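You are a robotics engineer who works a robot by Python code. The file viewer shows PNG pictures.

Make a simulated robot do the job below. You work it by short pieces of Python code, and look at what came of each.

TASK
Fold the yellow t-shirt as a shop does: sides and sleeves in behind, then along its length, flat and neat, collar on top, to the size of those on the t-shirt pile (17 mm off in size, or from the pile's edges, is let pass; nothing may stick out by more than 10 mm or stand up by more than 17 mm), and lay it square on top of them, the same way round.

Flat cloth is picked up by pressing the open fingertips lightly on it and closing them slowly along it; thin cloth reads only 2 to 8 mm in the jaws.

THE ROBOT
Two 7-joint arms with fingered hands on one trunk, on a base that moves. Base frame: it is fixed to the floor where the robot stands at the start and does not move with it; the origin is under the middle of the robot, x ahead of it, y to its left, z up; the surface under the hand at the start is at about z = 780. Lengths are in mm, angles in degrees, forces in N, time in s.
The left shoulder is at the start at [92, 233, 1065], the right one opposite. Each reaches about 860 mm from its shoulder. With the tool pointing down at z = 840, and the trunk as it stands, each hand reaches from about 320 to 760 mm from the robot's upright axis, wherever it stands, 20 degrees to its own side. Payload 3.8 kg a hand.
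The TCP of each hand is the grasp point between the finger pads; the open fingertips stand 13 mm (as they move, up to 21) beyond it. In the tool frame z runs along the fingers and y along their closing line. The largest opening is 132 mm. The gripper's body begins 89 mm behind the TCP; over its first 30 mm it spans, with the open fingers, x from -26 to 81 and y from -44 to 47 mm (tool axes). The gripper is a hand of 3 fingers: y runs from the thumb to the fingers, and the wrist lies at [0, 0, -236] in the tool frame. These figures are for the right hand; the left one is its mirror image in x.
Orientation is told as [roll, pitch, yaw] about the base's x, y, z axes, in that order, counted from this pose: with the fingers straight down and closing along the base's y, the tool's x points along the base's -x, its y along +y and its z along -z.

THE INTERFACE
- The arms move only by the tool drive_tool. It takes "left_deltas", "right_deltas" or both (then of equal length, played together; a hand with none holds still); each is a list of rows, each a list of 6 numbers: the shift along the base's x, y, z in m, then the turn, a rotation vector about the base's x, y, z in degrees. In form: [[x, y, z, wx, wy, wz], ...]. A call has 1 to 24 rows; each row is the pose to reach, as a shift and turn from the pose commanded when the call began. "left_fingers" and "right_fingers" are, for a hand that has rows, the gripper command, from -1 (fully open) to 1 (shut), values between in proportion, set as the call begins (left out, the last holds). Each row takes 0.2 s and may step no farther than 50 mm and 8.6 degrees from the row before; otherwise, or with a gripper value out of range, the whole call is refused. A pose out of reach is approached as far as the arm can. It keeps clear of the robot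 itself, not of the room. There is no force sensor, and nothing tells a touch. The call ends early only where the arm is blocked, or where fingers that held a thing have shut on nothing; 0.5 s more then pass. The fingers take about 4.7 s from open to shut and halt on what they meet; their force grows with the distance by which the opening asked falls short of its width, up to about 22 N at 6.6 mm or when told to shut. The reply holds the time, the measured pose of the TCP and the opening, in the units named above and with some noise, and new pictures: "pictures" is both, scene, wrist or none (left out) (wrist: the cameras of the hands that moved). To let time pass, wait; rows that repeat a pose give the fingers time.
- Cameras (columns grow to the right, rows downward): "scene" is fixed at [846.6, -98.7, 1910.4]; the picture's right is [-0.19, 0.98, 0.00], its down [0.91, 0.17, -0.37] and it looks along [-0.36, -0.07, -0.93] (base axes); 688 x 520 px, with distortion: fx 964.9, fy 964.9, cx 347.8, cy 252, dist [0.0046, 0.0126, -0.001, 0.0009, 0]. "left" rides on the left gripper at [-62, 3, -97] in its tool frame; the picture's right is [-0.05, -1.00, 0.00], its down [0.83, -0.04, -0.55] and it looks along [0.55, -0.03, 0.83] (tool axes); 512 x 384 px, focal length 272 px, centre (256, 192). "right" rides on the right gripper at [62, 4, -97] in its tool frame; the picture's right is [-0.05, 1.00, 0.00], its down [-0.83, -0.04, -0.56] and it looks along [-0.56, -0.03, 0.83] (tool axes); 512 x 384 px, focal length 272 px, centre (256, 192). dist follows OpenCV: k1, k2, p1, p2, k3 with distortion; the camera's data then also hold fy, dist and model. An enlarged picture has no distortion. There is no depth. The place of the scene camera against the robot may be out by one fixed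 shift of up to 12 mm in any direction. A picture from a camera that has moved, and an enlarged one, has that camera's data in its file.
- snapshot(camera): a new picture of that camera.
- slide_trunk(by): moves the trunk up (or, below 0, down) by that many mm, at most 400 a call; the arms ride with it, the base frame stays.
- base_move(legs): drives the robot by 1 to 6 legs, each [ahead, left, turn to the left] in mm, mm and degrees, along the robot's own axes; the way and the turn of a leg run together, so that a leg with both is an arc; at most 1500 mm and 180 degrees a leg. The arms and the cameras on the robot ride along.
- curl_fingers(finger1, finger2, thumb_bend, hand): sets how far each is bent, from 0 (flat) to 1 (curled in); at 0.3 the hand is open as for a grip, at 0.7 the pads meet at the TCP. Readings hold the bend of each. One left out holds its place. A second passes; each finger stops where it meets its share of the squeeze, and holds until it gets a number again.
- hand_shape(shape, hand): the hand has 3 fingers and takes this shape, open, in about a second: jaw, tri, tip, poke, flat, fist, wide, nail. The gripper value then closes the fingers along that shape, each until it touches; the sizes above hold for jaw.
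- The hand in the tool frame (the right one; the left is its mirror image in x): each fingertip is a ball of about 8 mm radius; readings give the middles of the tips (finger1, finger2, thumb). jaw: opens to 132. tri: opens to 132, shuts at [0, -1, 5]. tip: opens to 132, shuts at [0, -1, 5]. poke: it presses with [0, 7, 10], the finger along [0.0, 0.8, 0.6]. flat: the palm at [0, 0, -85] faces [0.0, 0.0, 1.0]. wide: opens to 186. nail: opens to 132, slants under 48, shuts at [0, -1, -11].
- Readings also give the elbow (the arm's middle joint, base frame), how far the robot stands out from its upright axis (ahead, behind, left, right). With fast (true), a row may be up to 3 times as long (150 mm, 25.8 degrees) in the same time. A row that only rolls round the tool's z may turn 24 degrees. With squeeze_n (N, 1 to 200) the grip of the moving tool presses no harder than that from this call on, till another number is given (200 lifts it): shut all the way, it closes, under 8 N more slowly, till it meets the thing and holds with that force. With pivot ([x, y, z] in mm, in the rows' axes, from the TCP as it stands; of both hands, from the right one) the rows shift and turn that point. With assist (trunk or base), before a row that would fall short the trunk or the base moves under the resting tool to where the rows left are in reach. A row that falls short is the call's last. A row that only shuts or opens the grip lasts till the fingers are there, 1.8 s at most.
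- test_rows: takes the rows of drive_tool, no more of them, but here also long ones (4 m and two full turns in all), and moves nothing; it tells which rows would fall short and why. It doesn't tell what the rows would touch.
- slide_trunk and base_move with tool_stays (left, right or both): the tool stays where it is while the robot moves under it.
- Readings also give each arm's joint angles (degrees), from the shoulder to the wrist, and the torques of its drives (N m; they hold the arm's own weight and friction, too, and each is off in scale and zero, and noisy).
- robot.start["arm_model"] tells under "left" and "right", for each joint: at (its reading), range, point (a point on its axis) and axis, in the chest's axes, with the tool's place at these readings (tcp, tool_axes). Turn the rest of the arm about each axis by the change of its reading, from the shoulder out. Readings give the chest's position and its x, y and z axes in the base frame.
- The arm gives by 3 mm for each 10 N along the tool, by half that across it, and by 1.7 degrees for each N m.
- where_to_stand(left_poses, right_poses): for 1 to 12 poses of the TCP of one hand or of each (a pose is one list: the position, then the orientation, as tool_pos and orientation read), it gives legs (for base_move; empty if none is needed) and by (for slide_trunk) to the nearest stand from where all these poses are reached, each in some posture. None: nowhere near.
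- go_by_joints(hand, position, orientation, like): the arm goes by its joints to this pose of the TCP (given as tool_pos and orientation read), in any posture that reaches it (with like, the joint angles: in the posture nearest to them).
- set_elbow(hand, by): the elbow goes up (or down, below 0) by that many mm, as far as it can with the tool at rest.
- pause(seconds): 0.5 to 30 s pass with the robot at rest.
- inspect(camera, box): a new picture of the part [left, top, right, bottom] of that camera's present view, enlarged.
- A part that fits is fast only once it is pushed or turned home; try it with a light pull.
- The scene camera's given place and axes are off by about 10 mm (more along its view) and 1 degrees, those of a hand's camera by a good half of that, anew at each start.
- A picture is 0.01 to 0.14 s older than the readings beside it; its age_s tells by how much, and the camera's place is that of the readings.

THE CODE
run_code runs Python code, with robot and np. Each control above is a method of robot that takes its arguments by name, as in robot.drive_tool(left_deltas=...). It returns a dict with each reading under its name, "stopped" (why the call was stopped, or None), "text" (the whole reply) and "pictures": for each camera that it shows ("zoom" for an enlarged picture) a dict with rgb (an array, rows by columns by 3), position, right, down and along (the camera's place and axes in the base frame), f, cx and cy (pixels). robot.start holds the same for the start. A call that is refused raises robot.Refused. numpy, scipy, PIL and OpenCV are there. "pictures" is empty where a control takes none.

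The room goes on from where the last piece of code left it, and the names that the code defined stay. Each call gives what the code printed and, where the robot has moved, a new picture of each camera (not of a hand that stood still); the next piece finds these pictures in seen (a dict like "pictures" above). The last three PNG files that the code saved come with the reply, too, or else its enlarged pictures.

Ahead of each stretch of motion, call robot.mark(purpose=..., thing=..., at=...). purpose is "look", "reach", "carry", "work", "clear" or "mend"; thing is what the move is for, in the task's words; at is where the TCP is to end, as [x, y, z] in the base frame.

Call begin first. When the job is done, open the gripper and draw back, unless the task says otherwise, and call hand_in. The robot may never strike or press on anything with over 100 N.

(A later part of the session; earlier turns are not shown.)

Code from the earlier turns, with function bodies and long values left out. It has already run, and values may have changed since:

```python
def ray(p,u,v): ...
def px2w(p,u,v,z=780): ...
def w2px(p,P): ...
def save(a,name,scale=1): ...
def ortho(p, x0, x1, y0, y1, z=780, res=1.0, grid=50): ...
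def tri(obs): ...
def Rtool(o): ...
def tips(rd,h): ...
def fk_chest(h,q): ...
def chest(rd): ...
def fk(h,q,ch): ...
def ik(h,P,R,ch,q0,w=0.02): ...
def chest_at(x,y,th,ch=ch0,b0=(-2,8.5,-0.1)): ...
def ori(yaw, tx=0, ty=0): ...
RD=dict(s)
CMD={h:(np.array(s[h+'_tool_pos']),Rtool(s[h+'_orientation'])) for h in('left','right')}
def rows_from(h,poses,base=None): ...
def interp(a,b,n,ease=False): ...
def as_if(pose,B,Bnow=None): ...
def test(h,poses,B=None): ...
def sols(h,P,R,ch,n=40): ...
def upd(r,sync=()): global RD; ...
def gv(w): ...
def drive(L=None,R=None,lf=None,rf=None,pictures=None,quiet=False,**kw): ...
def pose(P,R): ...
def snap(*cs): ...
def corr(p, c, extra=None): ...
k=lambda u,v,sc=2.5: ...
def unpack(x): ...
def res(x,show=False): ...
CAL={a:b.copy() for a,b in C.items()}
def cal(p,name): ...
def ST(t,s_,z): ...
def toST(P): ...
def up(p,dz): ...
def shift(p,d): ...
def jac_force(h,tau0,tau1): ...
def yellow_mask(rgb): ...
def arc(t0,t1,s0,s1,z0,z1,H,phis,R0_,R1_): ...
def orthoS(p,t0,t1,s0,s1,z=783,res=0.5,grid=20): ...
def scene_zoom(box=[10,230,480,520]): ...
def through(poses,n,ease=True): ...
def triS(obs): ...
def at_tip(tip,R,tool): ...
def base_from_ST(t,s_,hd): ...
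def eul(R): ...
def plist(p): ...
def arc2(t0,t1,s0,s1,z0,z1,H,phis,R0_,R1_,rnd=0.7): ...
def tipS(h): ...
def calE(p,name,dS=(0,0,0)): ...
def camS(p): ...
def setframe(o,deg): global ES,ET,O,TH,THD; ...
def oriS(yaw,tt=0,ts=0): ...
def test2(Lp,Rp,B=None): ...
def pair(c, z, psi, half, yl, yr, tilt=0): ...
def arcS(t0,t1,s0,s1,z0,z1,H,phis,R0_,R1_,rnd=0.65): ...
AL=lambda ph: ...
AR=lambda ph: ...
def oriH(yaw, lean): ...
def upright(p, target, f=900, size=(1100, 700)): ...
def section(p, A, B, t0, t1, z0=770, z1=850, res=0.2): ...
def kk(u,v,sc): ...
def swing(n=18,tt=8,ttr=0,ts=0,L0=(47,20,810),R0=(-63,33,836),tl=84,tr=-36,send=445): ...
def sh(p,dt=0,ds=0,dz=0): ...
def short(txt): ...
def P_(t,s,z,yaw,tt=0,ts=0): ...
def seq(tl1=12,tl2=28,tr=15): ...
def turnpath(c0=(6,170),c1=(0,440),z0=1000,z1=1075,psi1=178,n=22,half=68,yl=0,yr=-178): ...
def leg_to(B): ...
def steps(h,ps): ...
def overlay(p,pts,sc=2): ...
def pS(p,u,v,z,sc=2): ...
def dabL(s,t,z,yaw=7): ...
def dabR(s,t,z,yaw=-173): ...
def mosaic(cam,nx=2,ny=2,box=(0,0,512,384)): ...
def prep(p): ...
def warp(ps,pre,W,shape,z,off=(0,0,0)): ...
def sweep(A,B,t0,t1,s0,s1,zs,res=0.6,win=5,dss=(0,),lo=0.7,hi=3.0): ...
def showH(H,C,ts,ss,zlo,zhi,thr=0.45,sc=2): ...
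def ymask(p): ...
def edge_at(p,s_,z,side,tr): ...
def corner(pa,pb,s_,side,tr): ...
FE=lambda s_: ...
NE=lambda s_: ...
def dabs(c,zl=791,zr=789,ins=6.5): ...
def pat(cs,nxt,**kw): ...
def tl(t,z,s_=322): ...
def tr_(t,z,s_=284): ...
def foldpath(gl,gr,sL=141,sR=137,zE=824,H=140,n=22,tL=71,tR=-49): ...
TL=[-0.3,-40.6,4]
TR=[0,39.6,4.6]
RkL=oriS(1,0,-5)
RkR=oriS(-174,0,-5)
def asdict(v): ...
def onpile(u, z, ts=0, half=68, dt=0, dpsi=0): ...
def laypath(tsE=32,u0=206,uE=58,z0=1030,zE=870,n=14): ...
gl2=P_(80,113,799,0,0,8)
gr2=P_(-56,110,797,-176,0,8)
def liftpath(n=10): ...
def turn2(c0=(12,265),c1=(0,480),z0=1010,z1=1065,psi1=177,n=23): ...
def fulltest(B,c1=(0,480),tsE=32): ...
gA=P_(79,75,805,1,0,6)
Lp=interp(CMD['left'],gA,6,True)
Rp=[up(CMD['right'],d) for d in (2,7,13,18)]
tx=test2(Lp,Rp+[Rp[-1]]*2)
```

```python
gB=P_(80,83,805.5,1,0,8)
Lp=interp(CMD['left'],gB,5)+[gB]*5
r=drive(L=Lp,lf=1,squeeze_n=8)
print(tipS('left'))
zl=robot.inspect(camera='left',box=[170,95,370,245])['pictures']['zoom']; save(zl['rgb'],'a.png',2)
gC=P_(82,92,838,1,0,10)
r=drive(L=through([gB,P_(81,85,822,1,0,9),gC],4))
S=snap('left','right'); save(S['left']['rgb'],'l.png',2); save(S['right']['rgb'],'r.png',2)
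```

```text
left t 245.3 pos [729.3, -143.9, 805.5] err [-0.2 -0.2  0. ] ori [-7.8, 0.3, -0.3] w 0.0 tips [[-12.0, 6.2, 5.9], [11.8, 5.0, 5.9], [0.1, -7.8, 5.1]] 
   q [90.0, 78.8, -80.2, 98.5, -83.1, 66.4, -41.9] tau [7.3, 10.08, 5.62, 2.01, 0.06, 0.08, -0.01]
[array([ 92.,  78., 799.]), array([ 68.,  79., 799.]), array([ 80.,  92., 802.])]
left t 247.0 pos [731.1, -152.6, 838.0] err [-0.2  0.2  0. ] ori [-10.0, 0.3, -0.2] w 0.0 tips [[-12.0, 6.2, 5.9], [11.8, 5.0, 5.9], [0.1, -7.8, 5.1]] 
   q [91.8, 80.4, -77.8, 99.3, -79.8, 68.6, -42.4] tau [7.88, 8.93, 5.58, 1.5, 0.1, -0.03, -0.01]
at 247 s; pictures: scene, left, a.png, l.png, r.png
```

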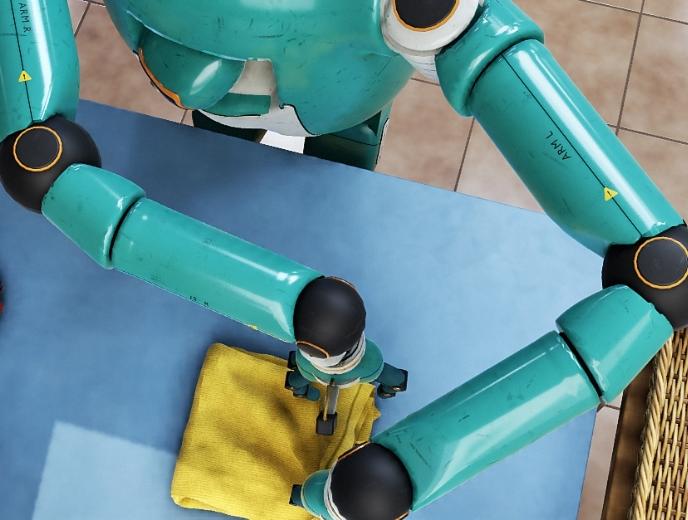

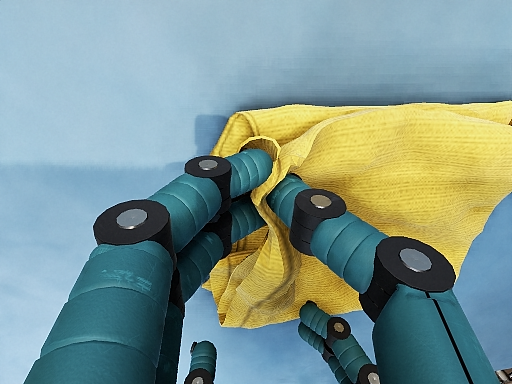

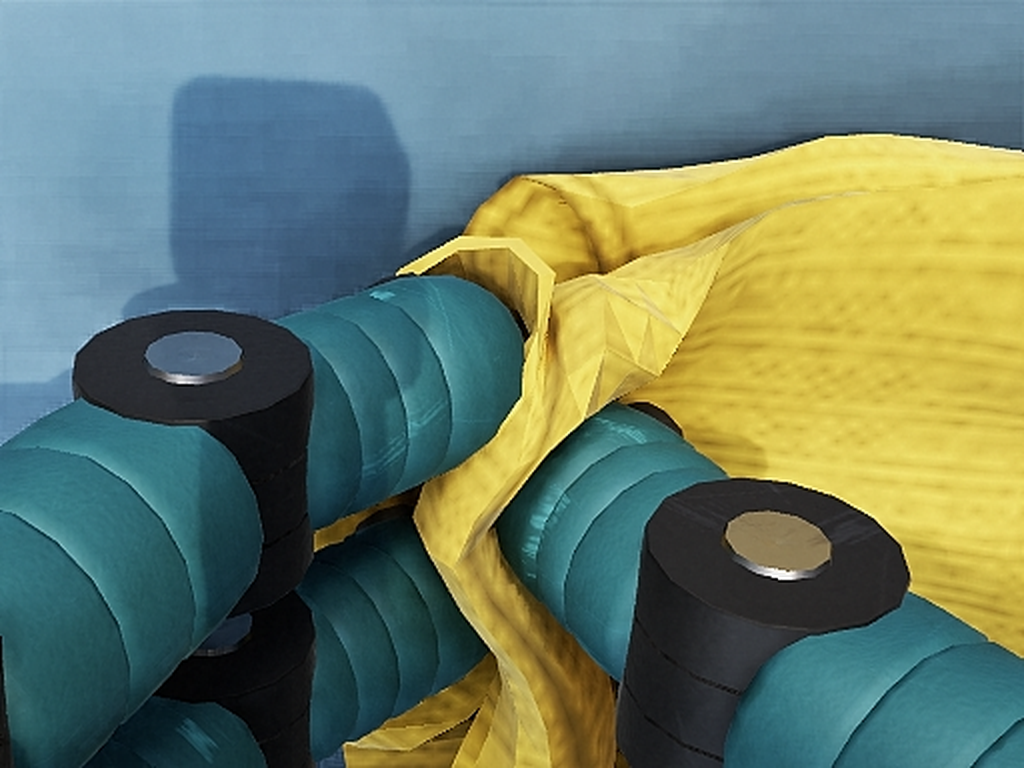

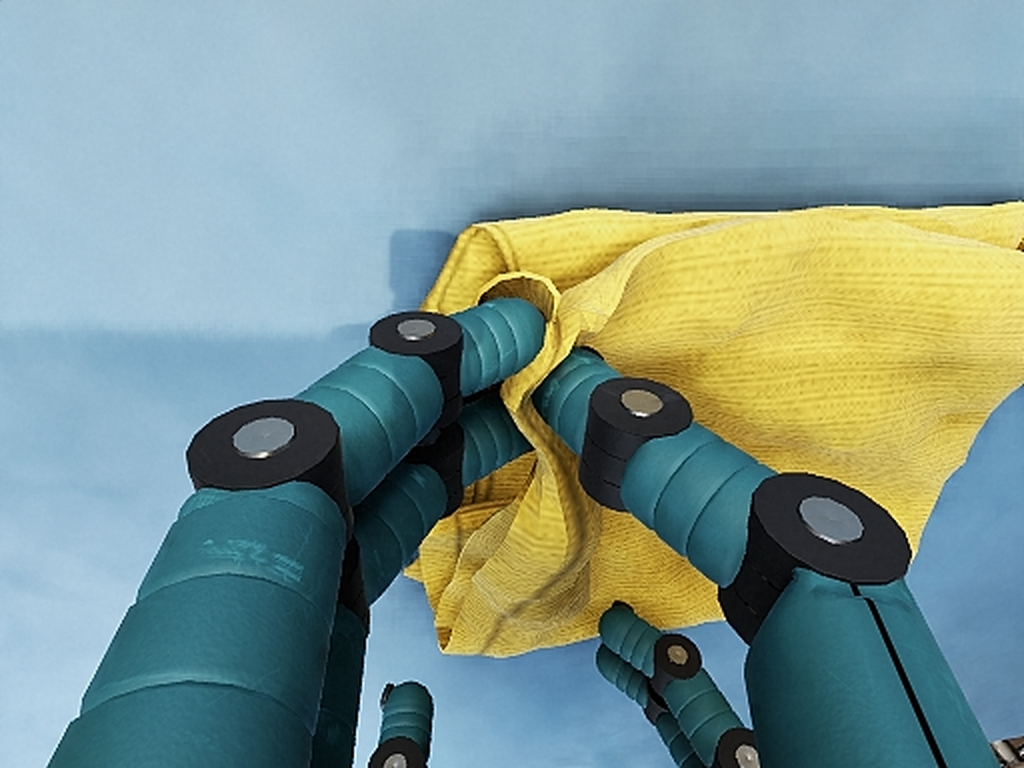

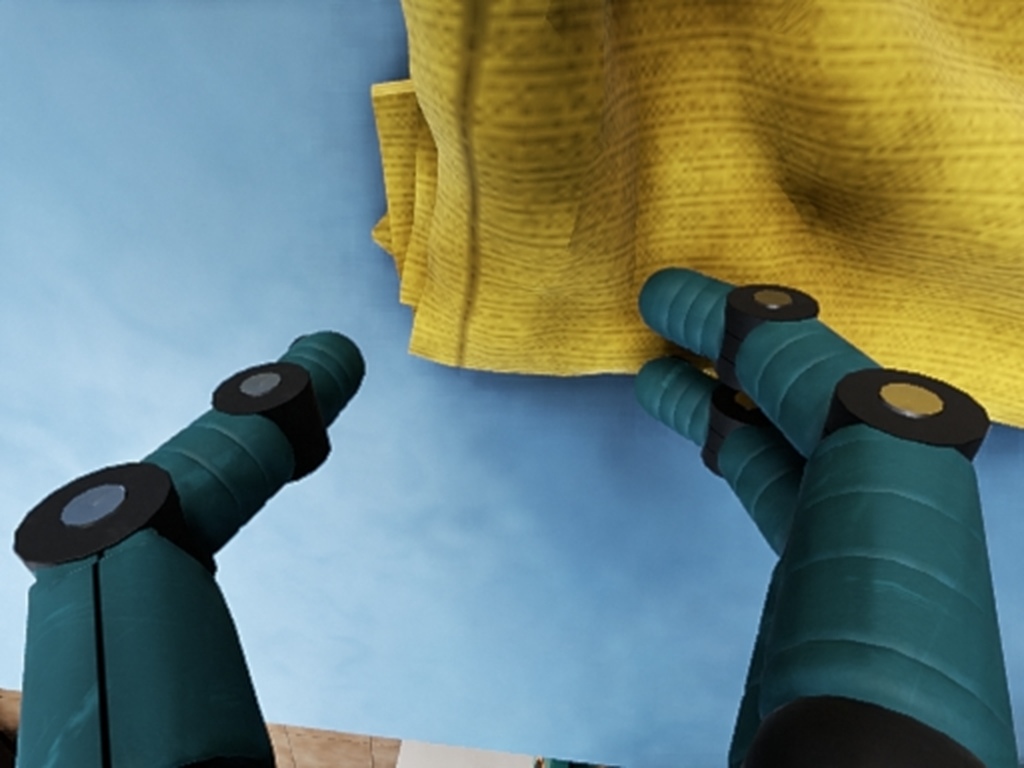

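```python
gD=P_(82,122,810,1,0,10)
r=drive(L=through([gC,P_(83,112,838,1,0,10),P_(83,127,826,1,0,10),gD],7))
S=snap('left','right'); PL22=cal(S['left'],'left'); PR22=cal(S['right'],'right'); save(S['left']['rgb'],'l.png',2); save(S['right']['rgb'],'r.png',2)
PS22=scene_zoom([100,280,440,520]); save(orthoS(PS22,-130,140,20,340,z=795,res=0.33),'b.png',1.0)
```

```text
left t 249.0 pos [730.4, -182.8, 811.0] err [-0.3 -0.   1. ] ori [-10.0, 0.3, -0.2] w 0.0 tips [[-12.0, 6.2, 5.9], [11.8, 5.0, 5.9], [0.1, -7.8, 5.1]] 
   q [90.5, 75.2, -78.4, 98.5, -83.4, 66.5, -38.2] tau [7.0, 8.22, 5.58, 2.37, 0.03, -0.04, 0.01]
at 249 s; pictures: scene, left, l.png, r.png, b.png
```

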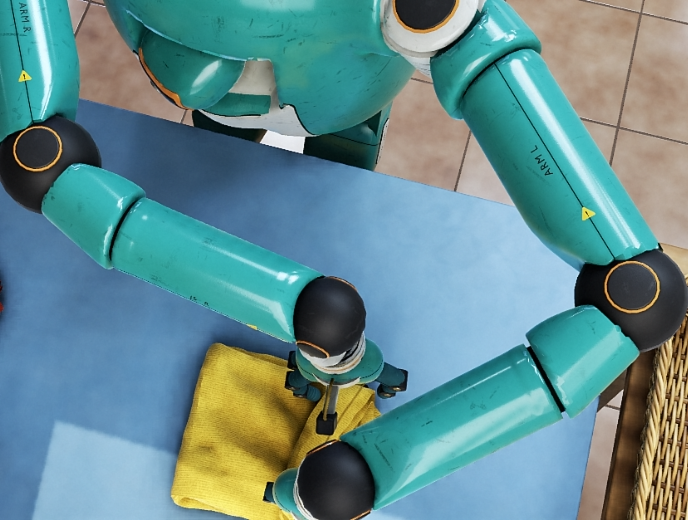

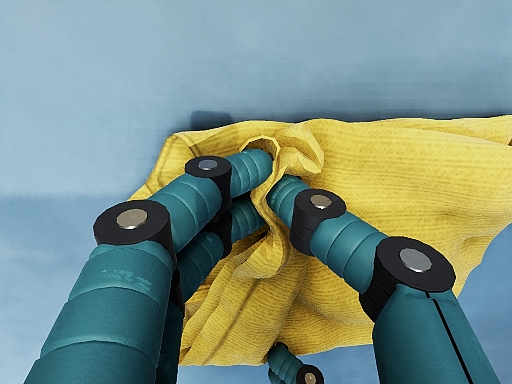

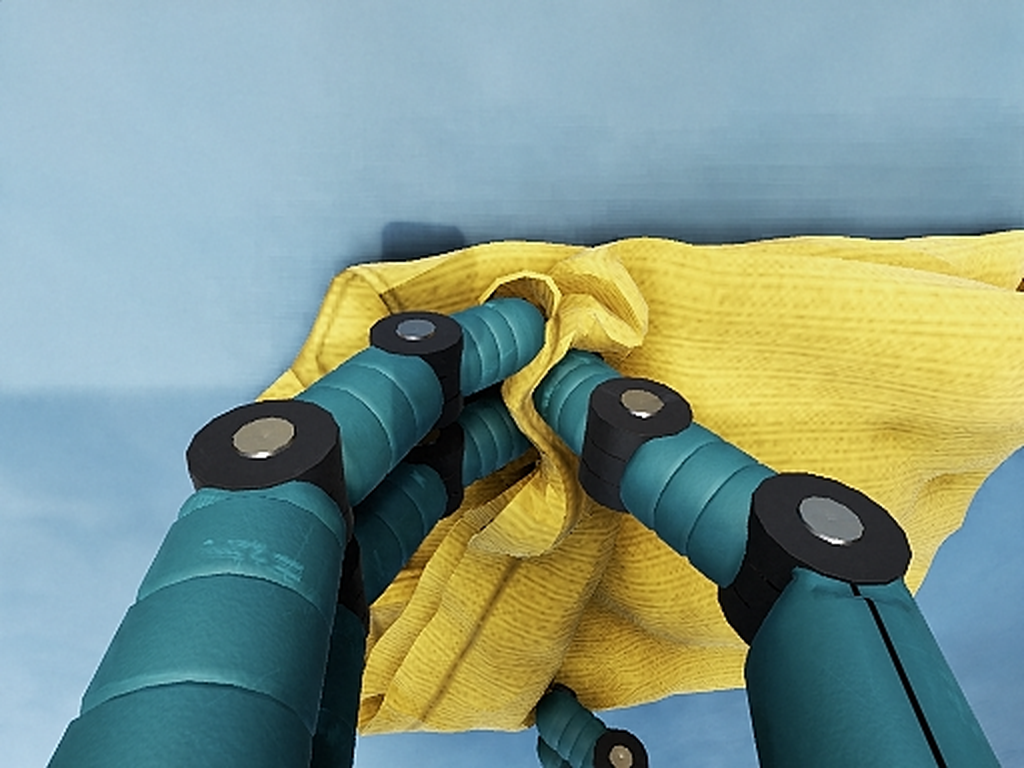

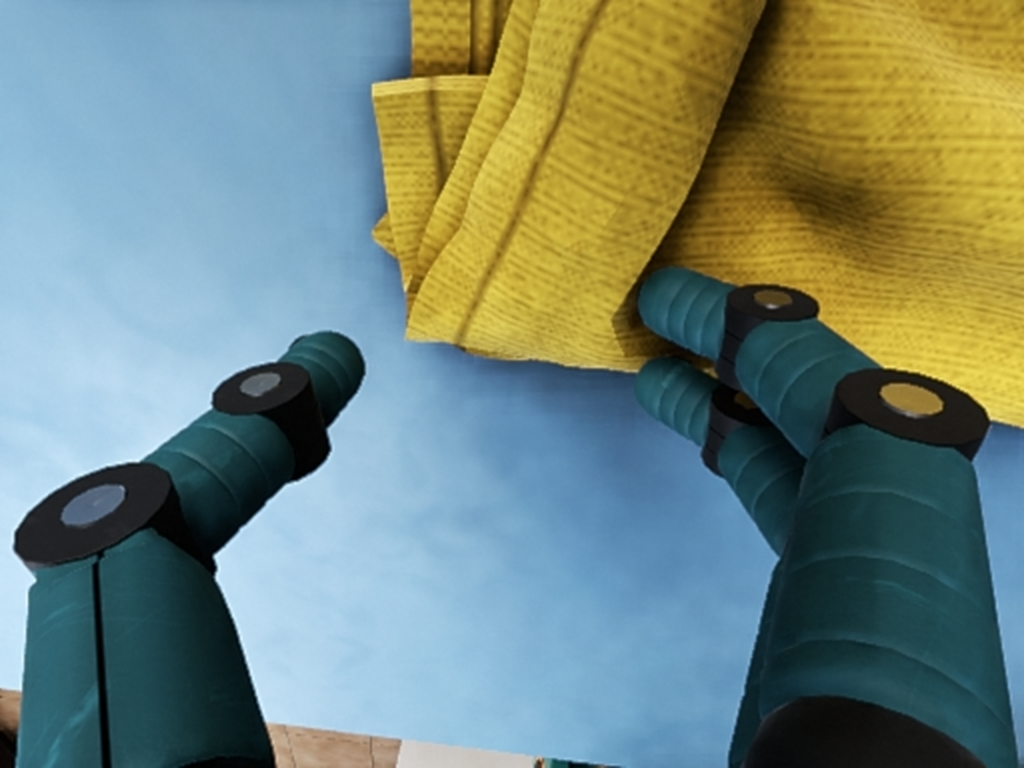

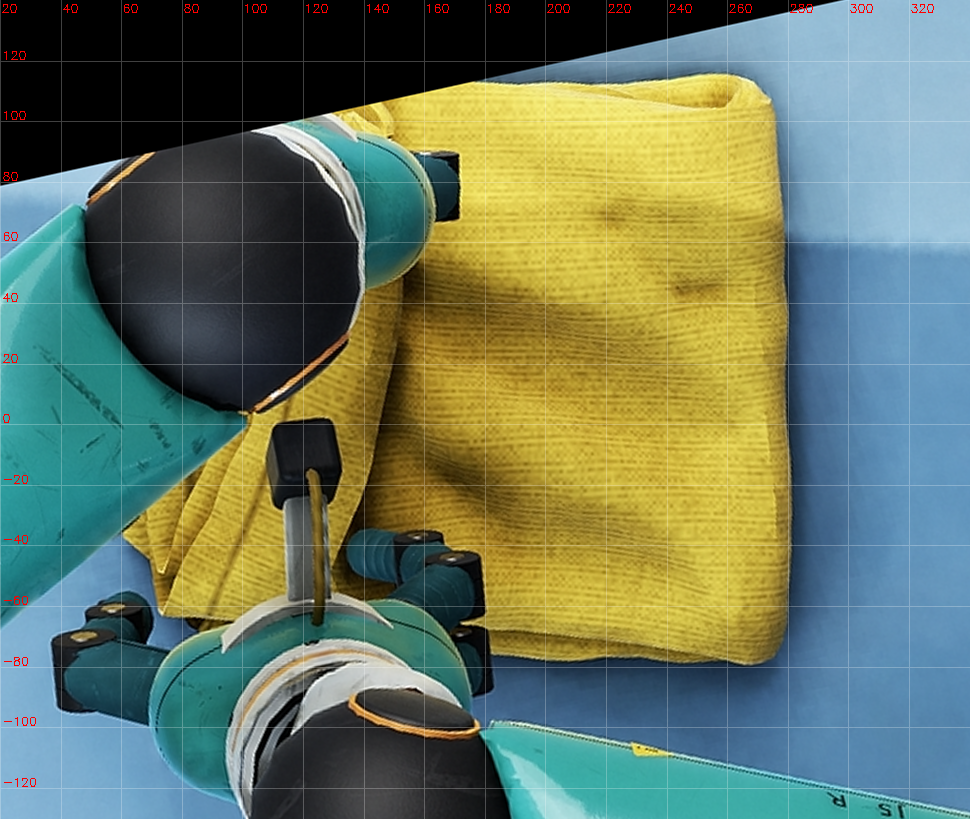

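```python
z=scene_zoom(); print(z['rgb'].shape)
S_=snap('left','right')
save(z['rgb'],'a.png'); save(S_['left']['rgb'],'b.png',2); save(S_['right']['rgb'],'c.png',2)
print(tipS('left'),tipS('right'),RD['left_grip_width'])
print(CAL.keys())
```

```text
(516, 688, 3)
[array([ 94., 117., 804.]), array([ 70., 118., 804.]), array([ 82., 131., 807.])] [array([-43., 142., 817.]), array([-67., 144., 817.]), array([-63.,  63., 825.])] 0.0
dict_keys(['scene', 'right', 'left'])
at 249 s; pictures: a.png, b.png, c.png
```

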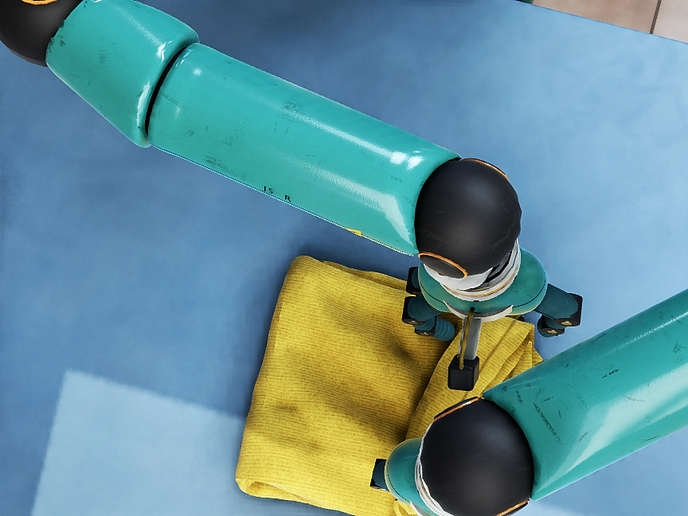

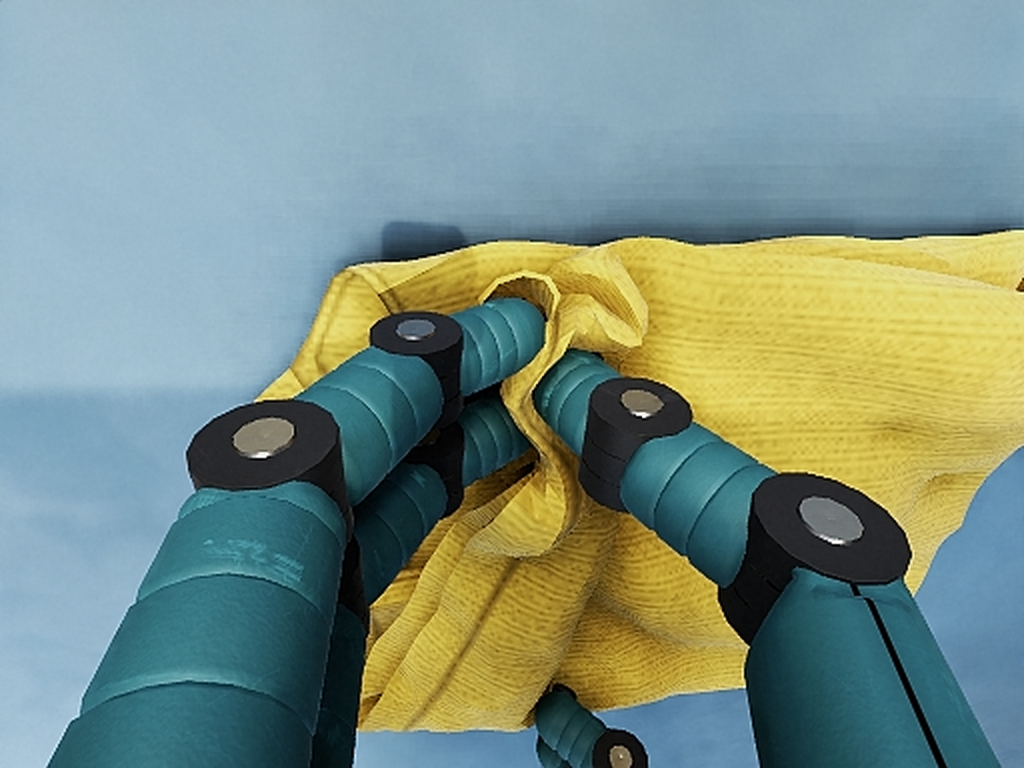

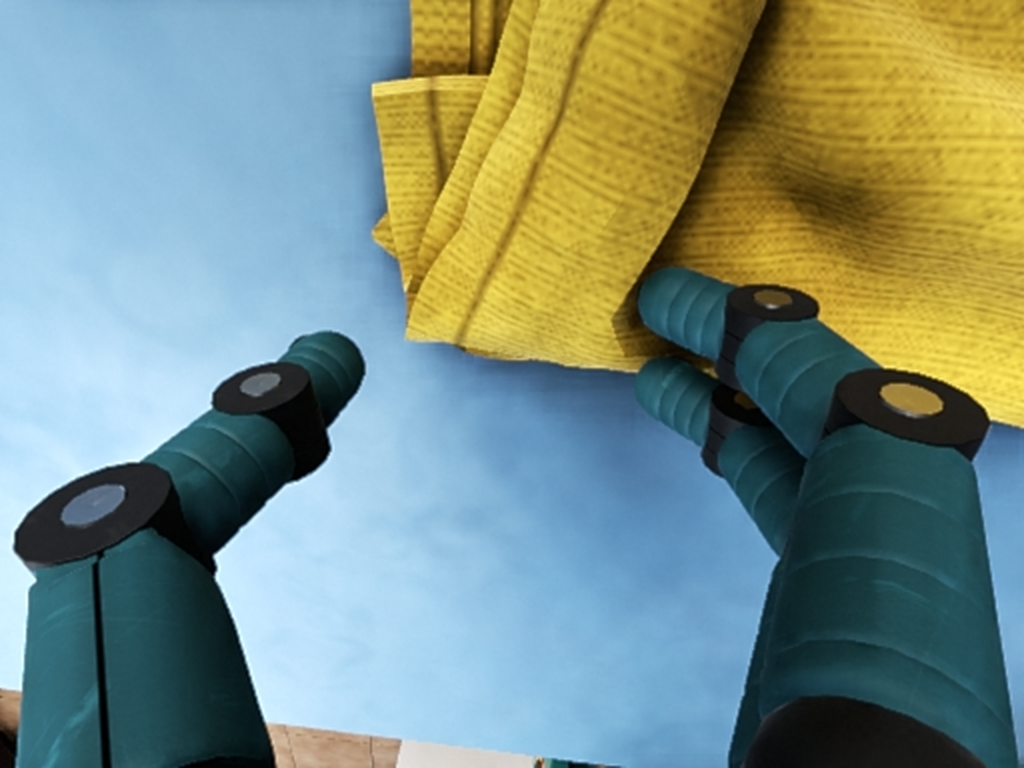

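```python
g=P_(82,100,810,1,0,10)
robot.mark(purpose='mend',thing='hem of the yellow t-shirt',at=g[0].round().tolist())
r=drive(L=interp(CMD['left'],g,4),pictures='both')
print(tipS('left'))
z=scene_zoom(); S_=snap('left','right')
save(z['rgb'],'a.png'); save(S_['left']['rgb'],'b.png',2); save(S_['right']['rgb'],'c.png',2)
```

```text
left t 250.2 pos [730.7, -160.7, 810.6] err [-0.5  0.1  0.6] ori [-10.0, 0.3, -0.2] w 0.0 tips [[-12.0, 6.2, 5.9], [11.8, 5.0, 5.9], [0.1, -7.8, 5.1]] 
   q [89.2, 77.8, -78.0, 98.4, -82.4, 66.2, -41.3] tau [7.18, 8.91, 5.4, 1.8, 0.17, 0.11, -0.06]
[array([ 93.,  95., 804.]), array([ 70.,  96., 804.]), array([ 82., 109., 807.])]
at 250 s; pictures: scene, left, a.png, b.png, c.png
```

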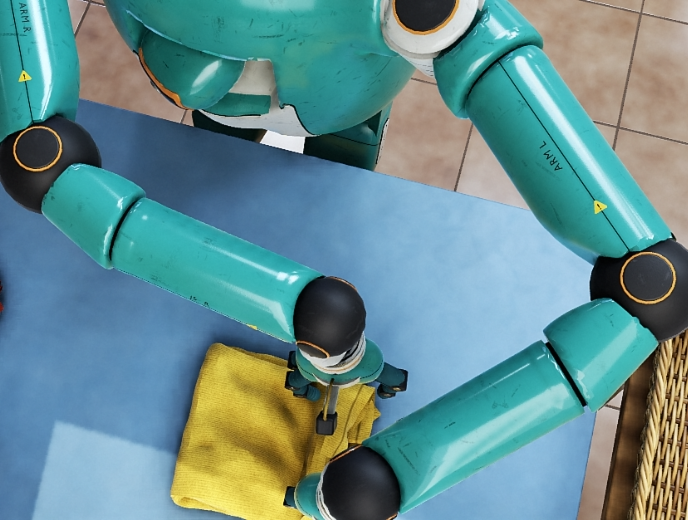

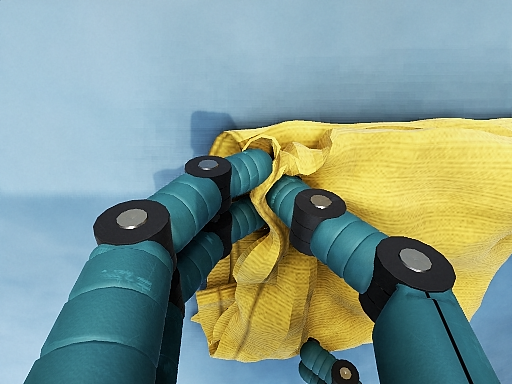

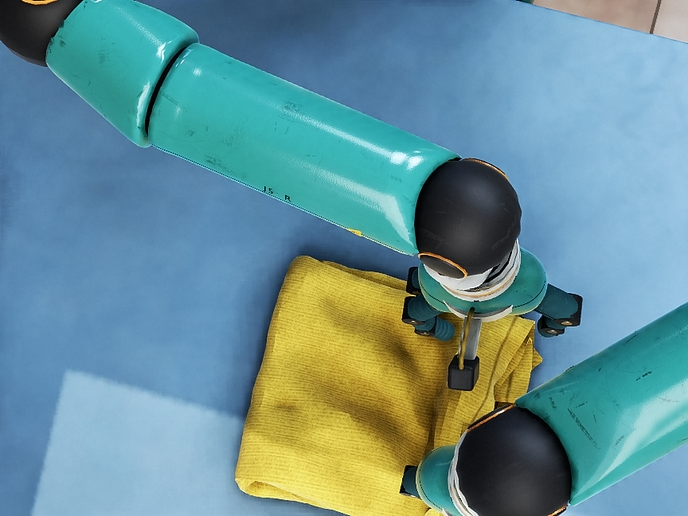

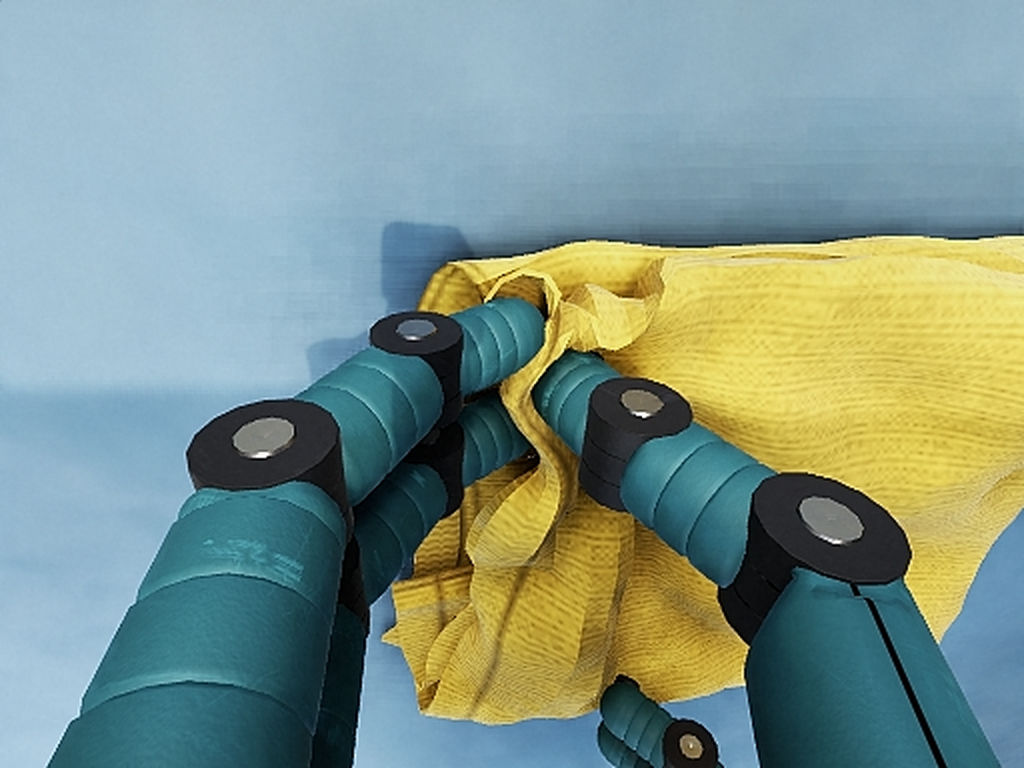

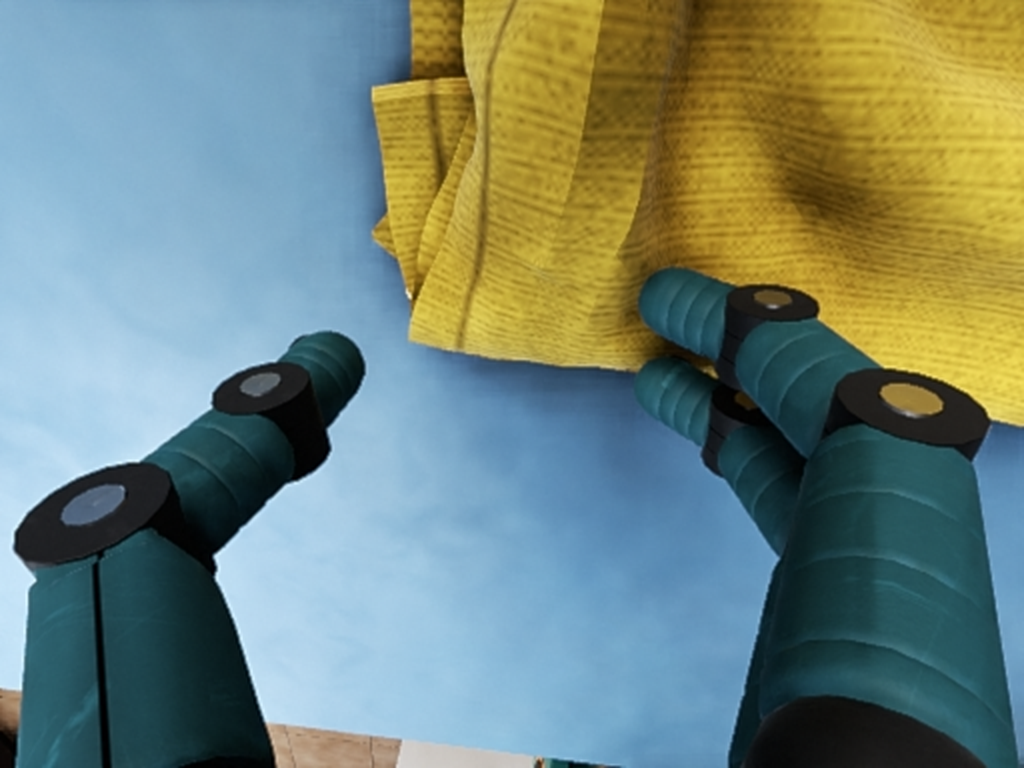

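```python
g0=CMD['left']
rows=[g0,g0,sh(g0,0,-2,0.5),sh(g0,0,-5,1),sh(g0,0,-8,1.5),sh(g0,0,-10,2)]
robot.mark(purpose='clear',thing='hem of the yellow t-shirt',at=rows[-1][0].round().tolist())
r=drive(L=rows,lf=gv(30))
print(tipS('left'))
z=scene_zoom(); S_=snap('left','right')
save(z['rgb'],'a.png'); save(S_['left']['rgb'],'b.png',2); save(S_['right']['rgb'],'c.png',2)
```

```text
left t 252.4 pos [730.6, -150.7, 812.7] err [-0.8  0.1  0.7] ori [-10.0, 0.3, -0.2] w 31.7 tips [[-12.0, 23.0, 4.6], [11.6, 23.2, 5.5], [-0.8, -24.1, 3.8]] 
   q [88.7, 79.1, -77.7, 98.4, -81.8, 66.3, -42.7] tau [7.03, 9.4, 5.89, 2.06, 0.09, 0.07, -0.05]
[array([ 93.,  68., 804.]), array([ 69.,  68., 803.]), array([ 82., 114., 813.])]
at 252 s; pictures: scene, left, a.png, b.png, c.png
```

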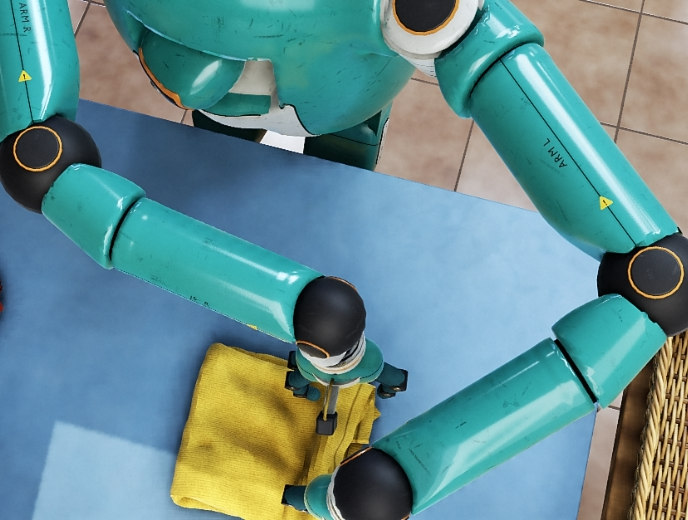

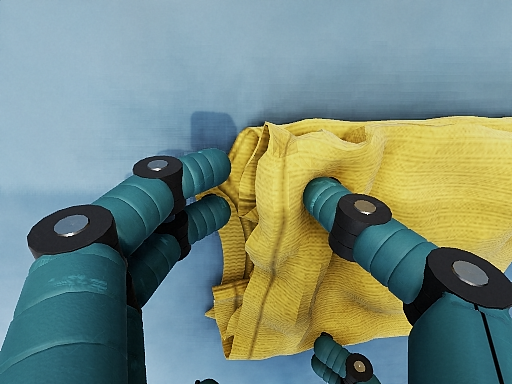

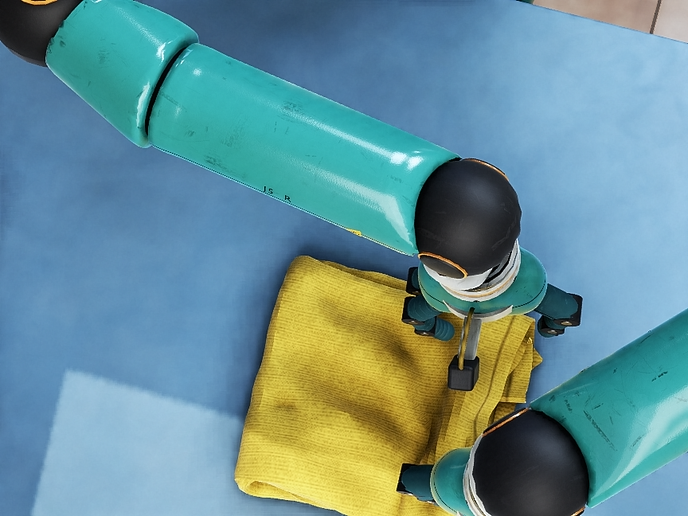

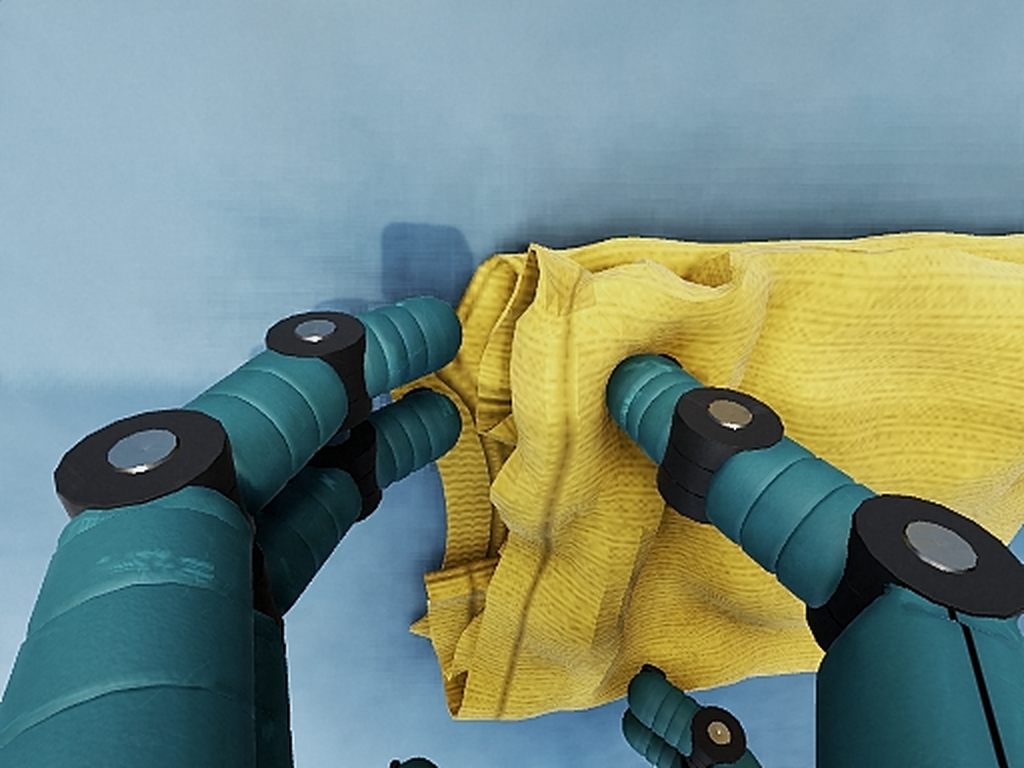

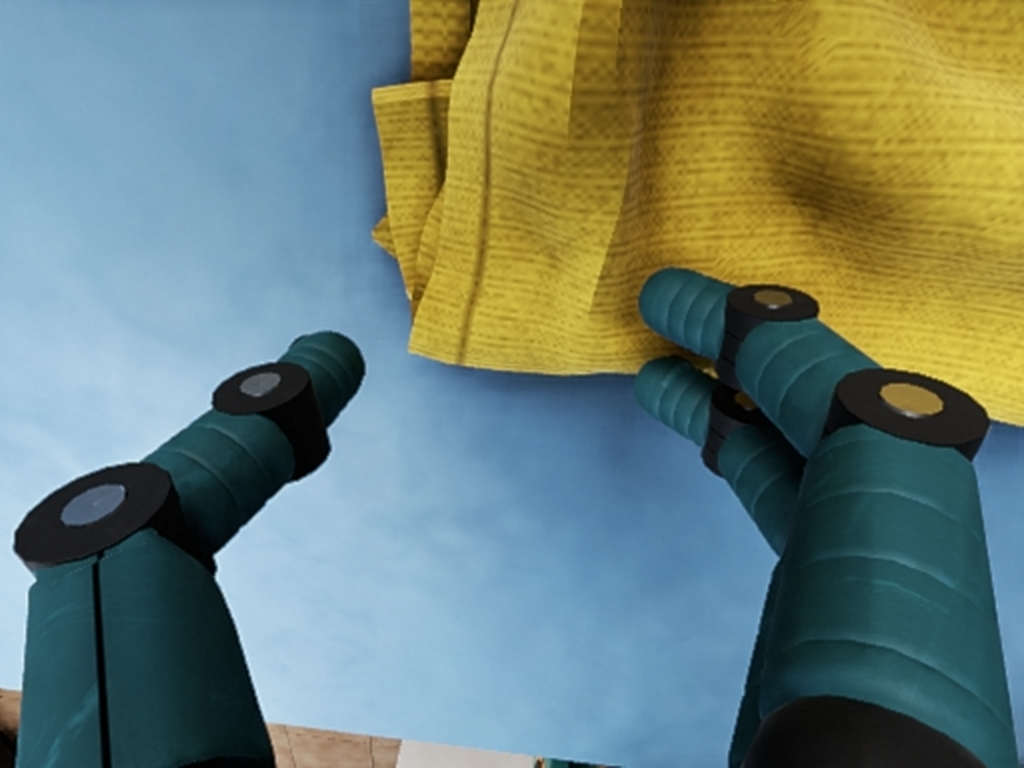

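```python
S0=S_
g0=CMD['left']
gh=P_(80,108,850,0,0,8)
rows=[up(g0,8),up(g0,20)]+interp(up(g0,20),gh,3)
robot.mark(purpose='clear',thing='hem of the yellow t-shirt',at=gh[0].round().tolist())
r=drive(L=rows)
print(tipS('left'))
z=scene_zoom(); S_=snap('left','right')
save(z['rgb'],'a.png'); save(S_['left']['rgb'],'b.png',2); save(S_['right']['rgb'],'c.png',2)
```

```text
left t 254.0 pos [728.8, -168.4, 850.0] err [-0.2  0.3  0. ] ori [-7.8, 0.1, -1.2] w 31.7 tips [[-12.0, 23.0, 4.6], [11.6, 23.2, 5.5], [-0.8, -24.1, 3.8]] 
   q [95.0, 78.5, -78.5, 100.4, -81.3, 71.6, -39.0] tau [7.88, 7.97, 5.99, 1.34, 0.12, 0.06, 0.02]
[array([ 92.,  86., 842.]), array([ 68.,  85., 841.]), array([ 81., 132., 850.])]
at 254 s; pictures: scene, left, a.png, b.png, c.png
```

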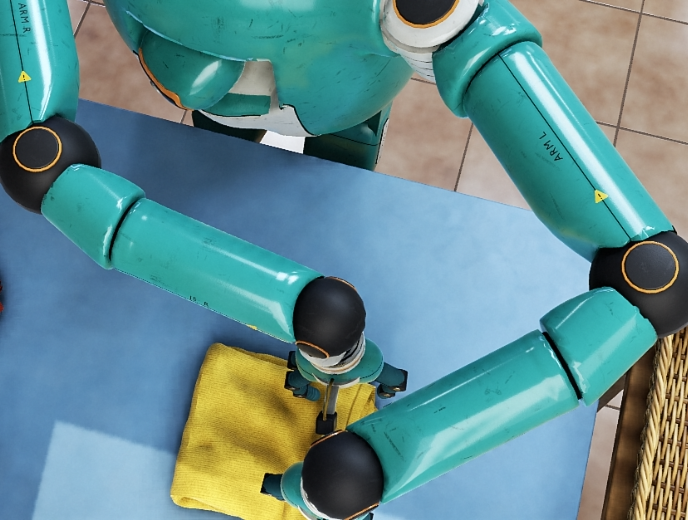

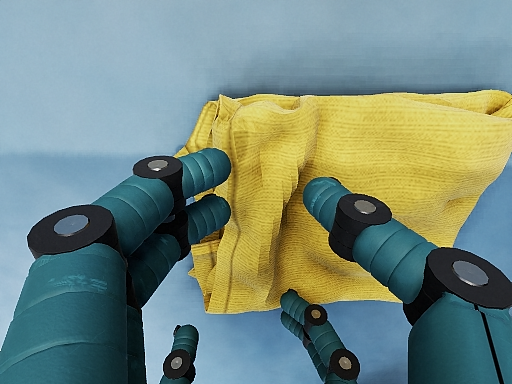

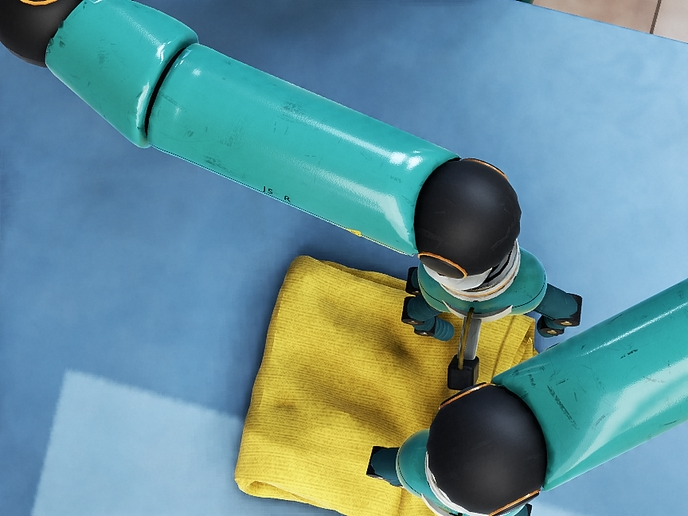

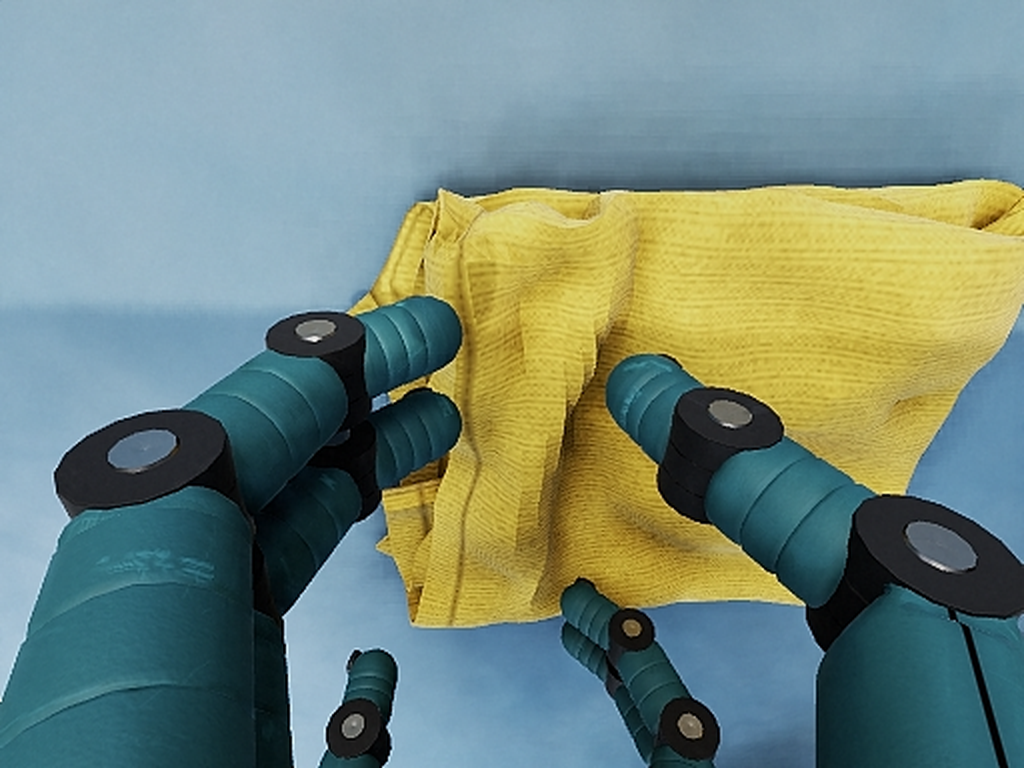

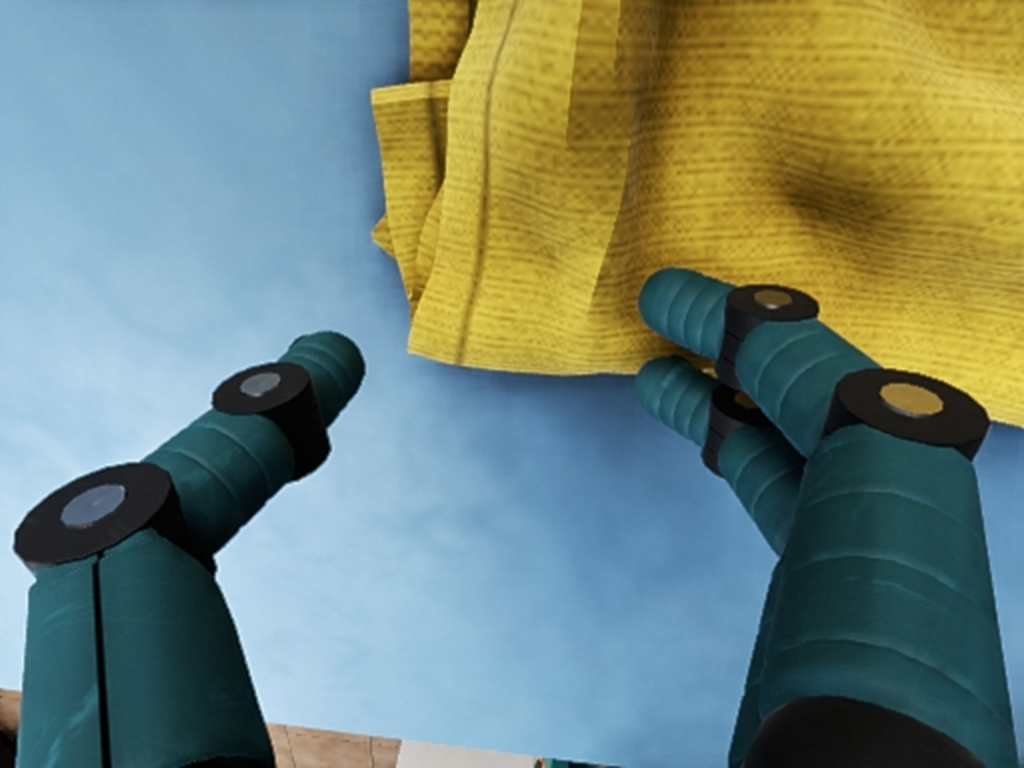

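```python
pl=cal(S_['left'],'left'); pr=cal(S_['right'],'right')
a=orthoS(pl,-110,140,30,300,z=803,res=0.4); b=orthoS(pr,-110,140,30,300,z=800,res=0.4); 
save(np.hstack([a,b]),'a.png')
zz=cal(robot.inspect(camera='left',box=[150,60,350,210])['pictures']['zoom'],'left'); save(zz['rgb'],'b.png',1.5)
zz2=cal(robot.inspect(camera='left',box=[150,190,350,340])['pictures']['zoom'],'left'); save(zz2['rgb'],'c.png',1.5)
```

```text
at 254 s; pictures: a.png, b.png, c.png
```

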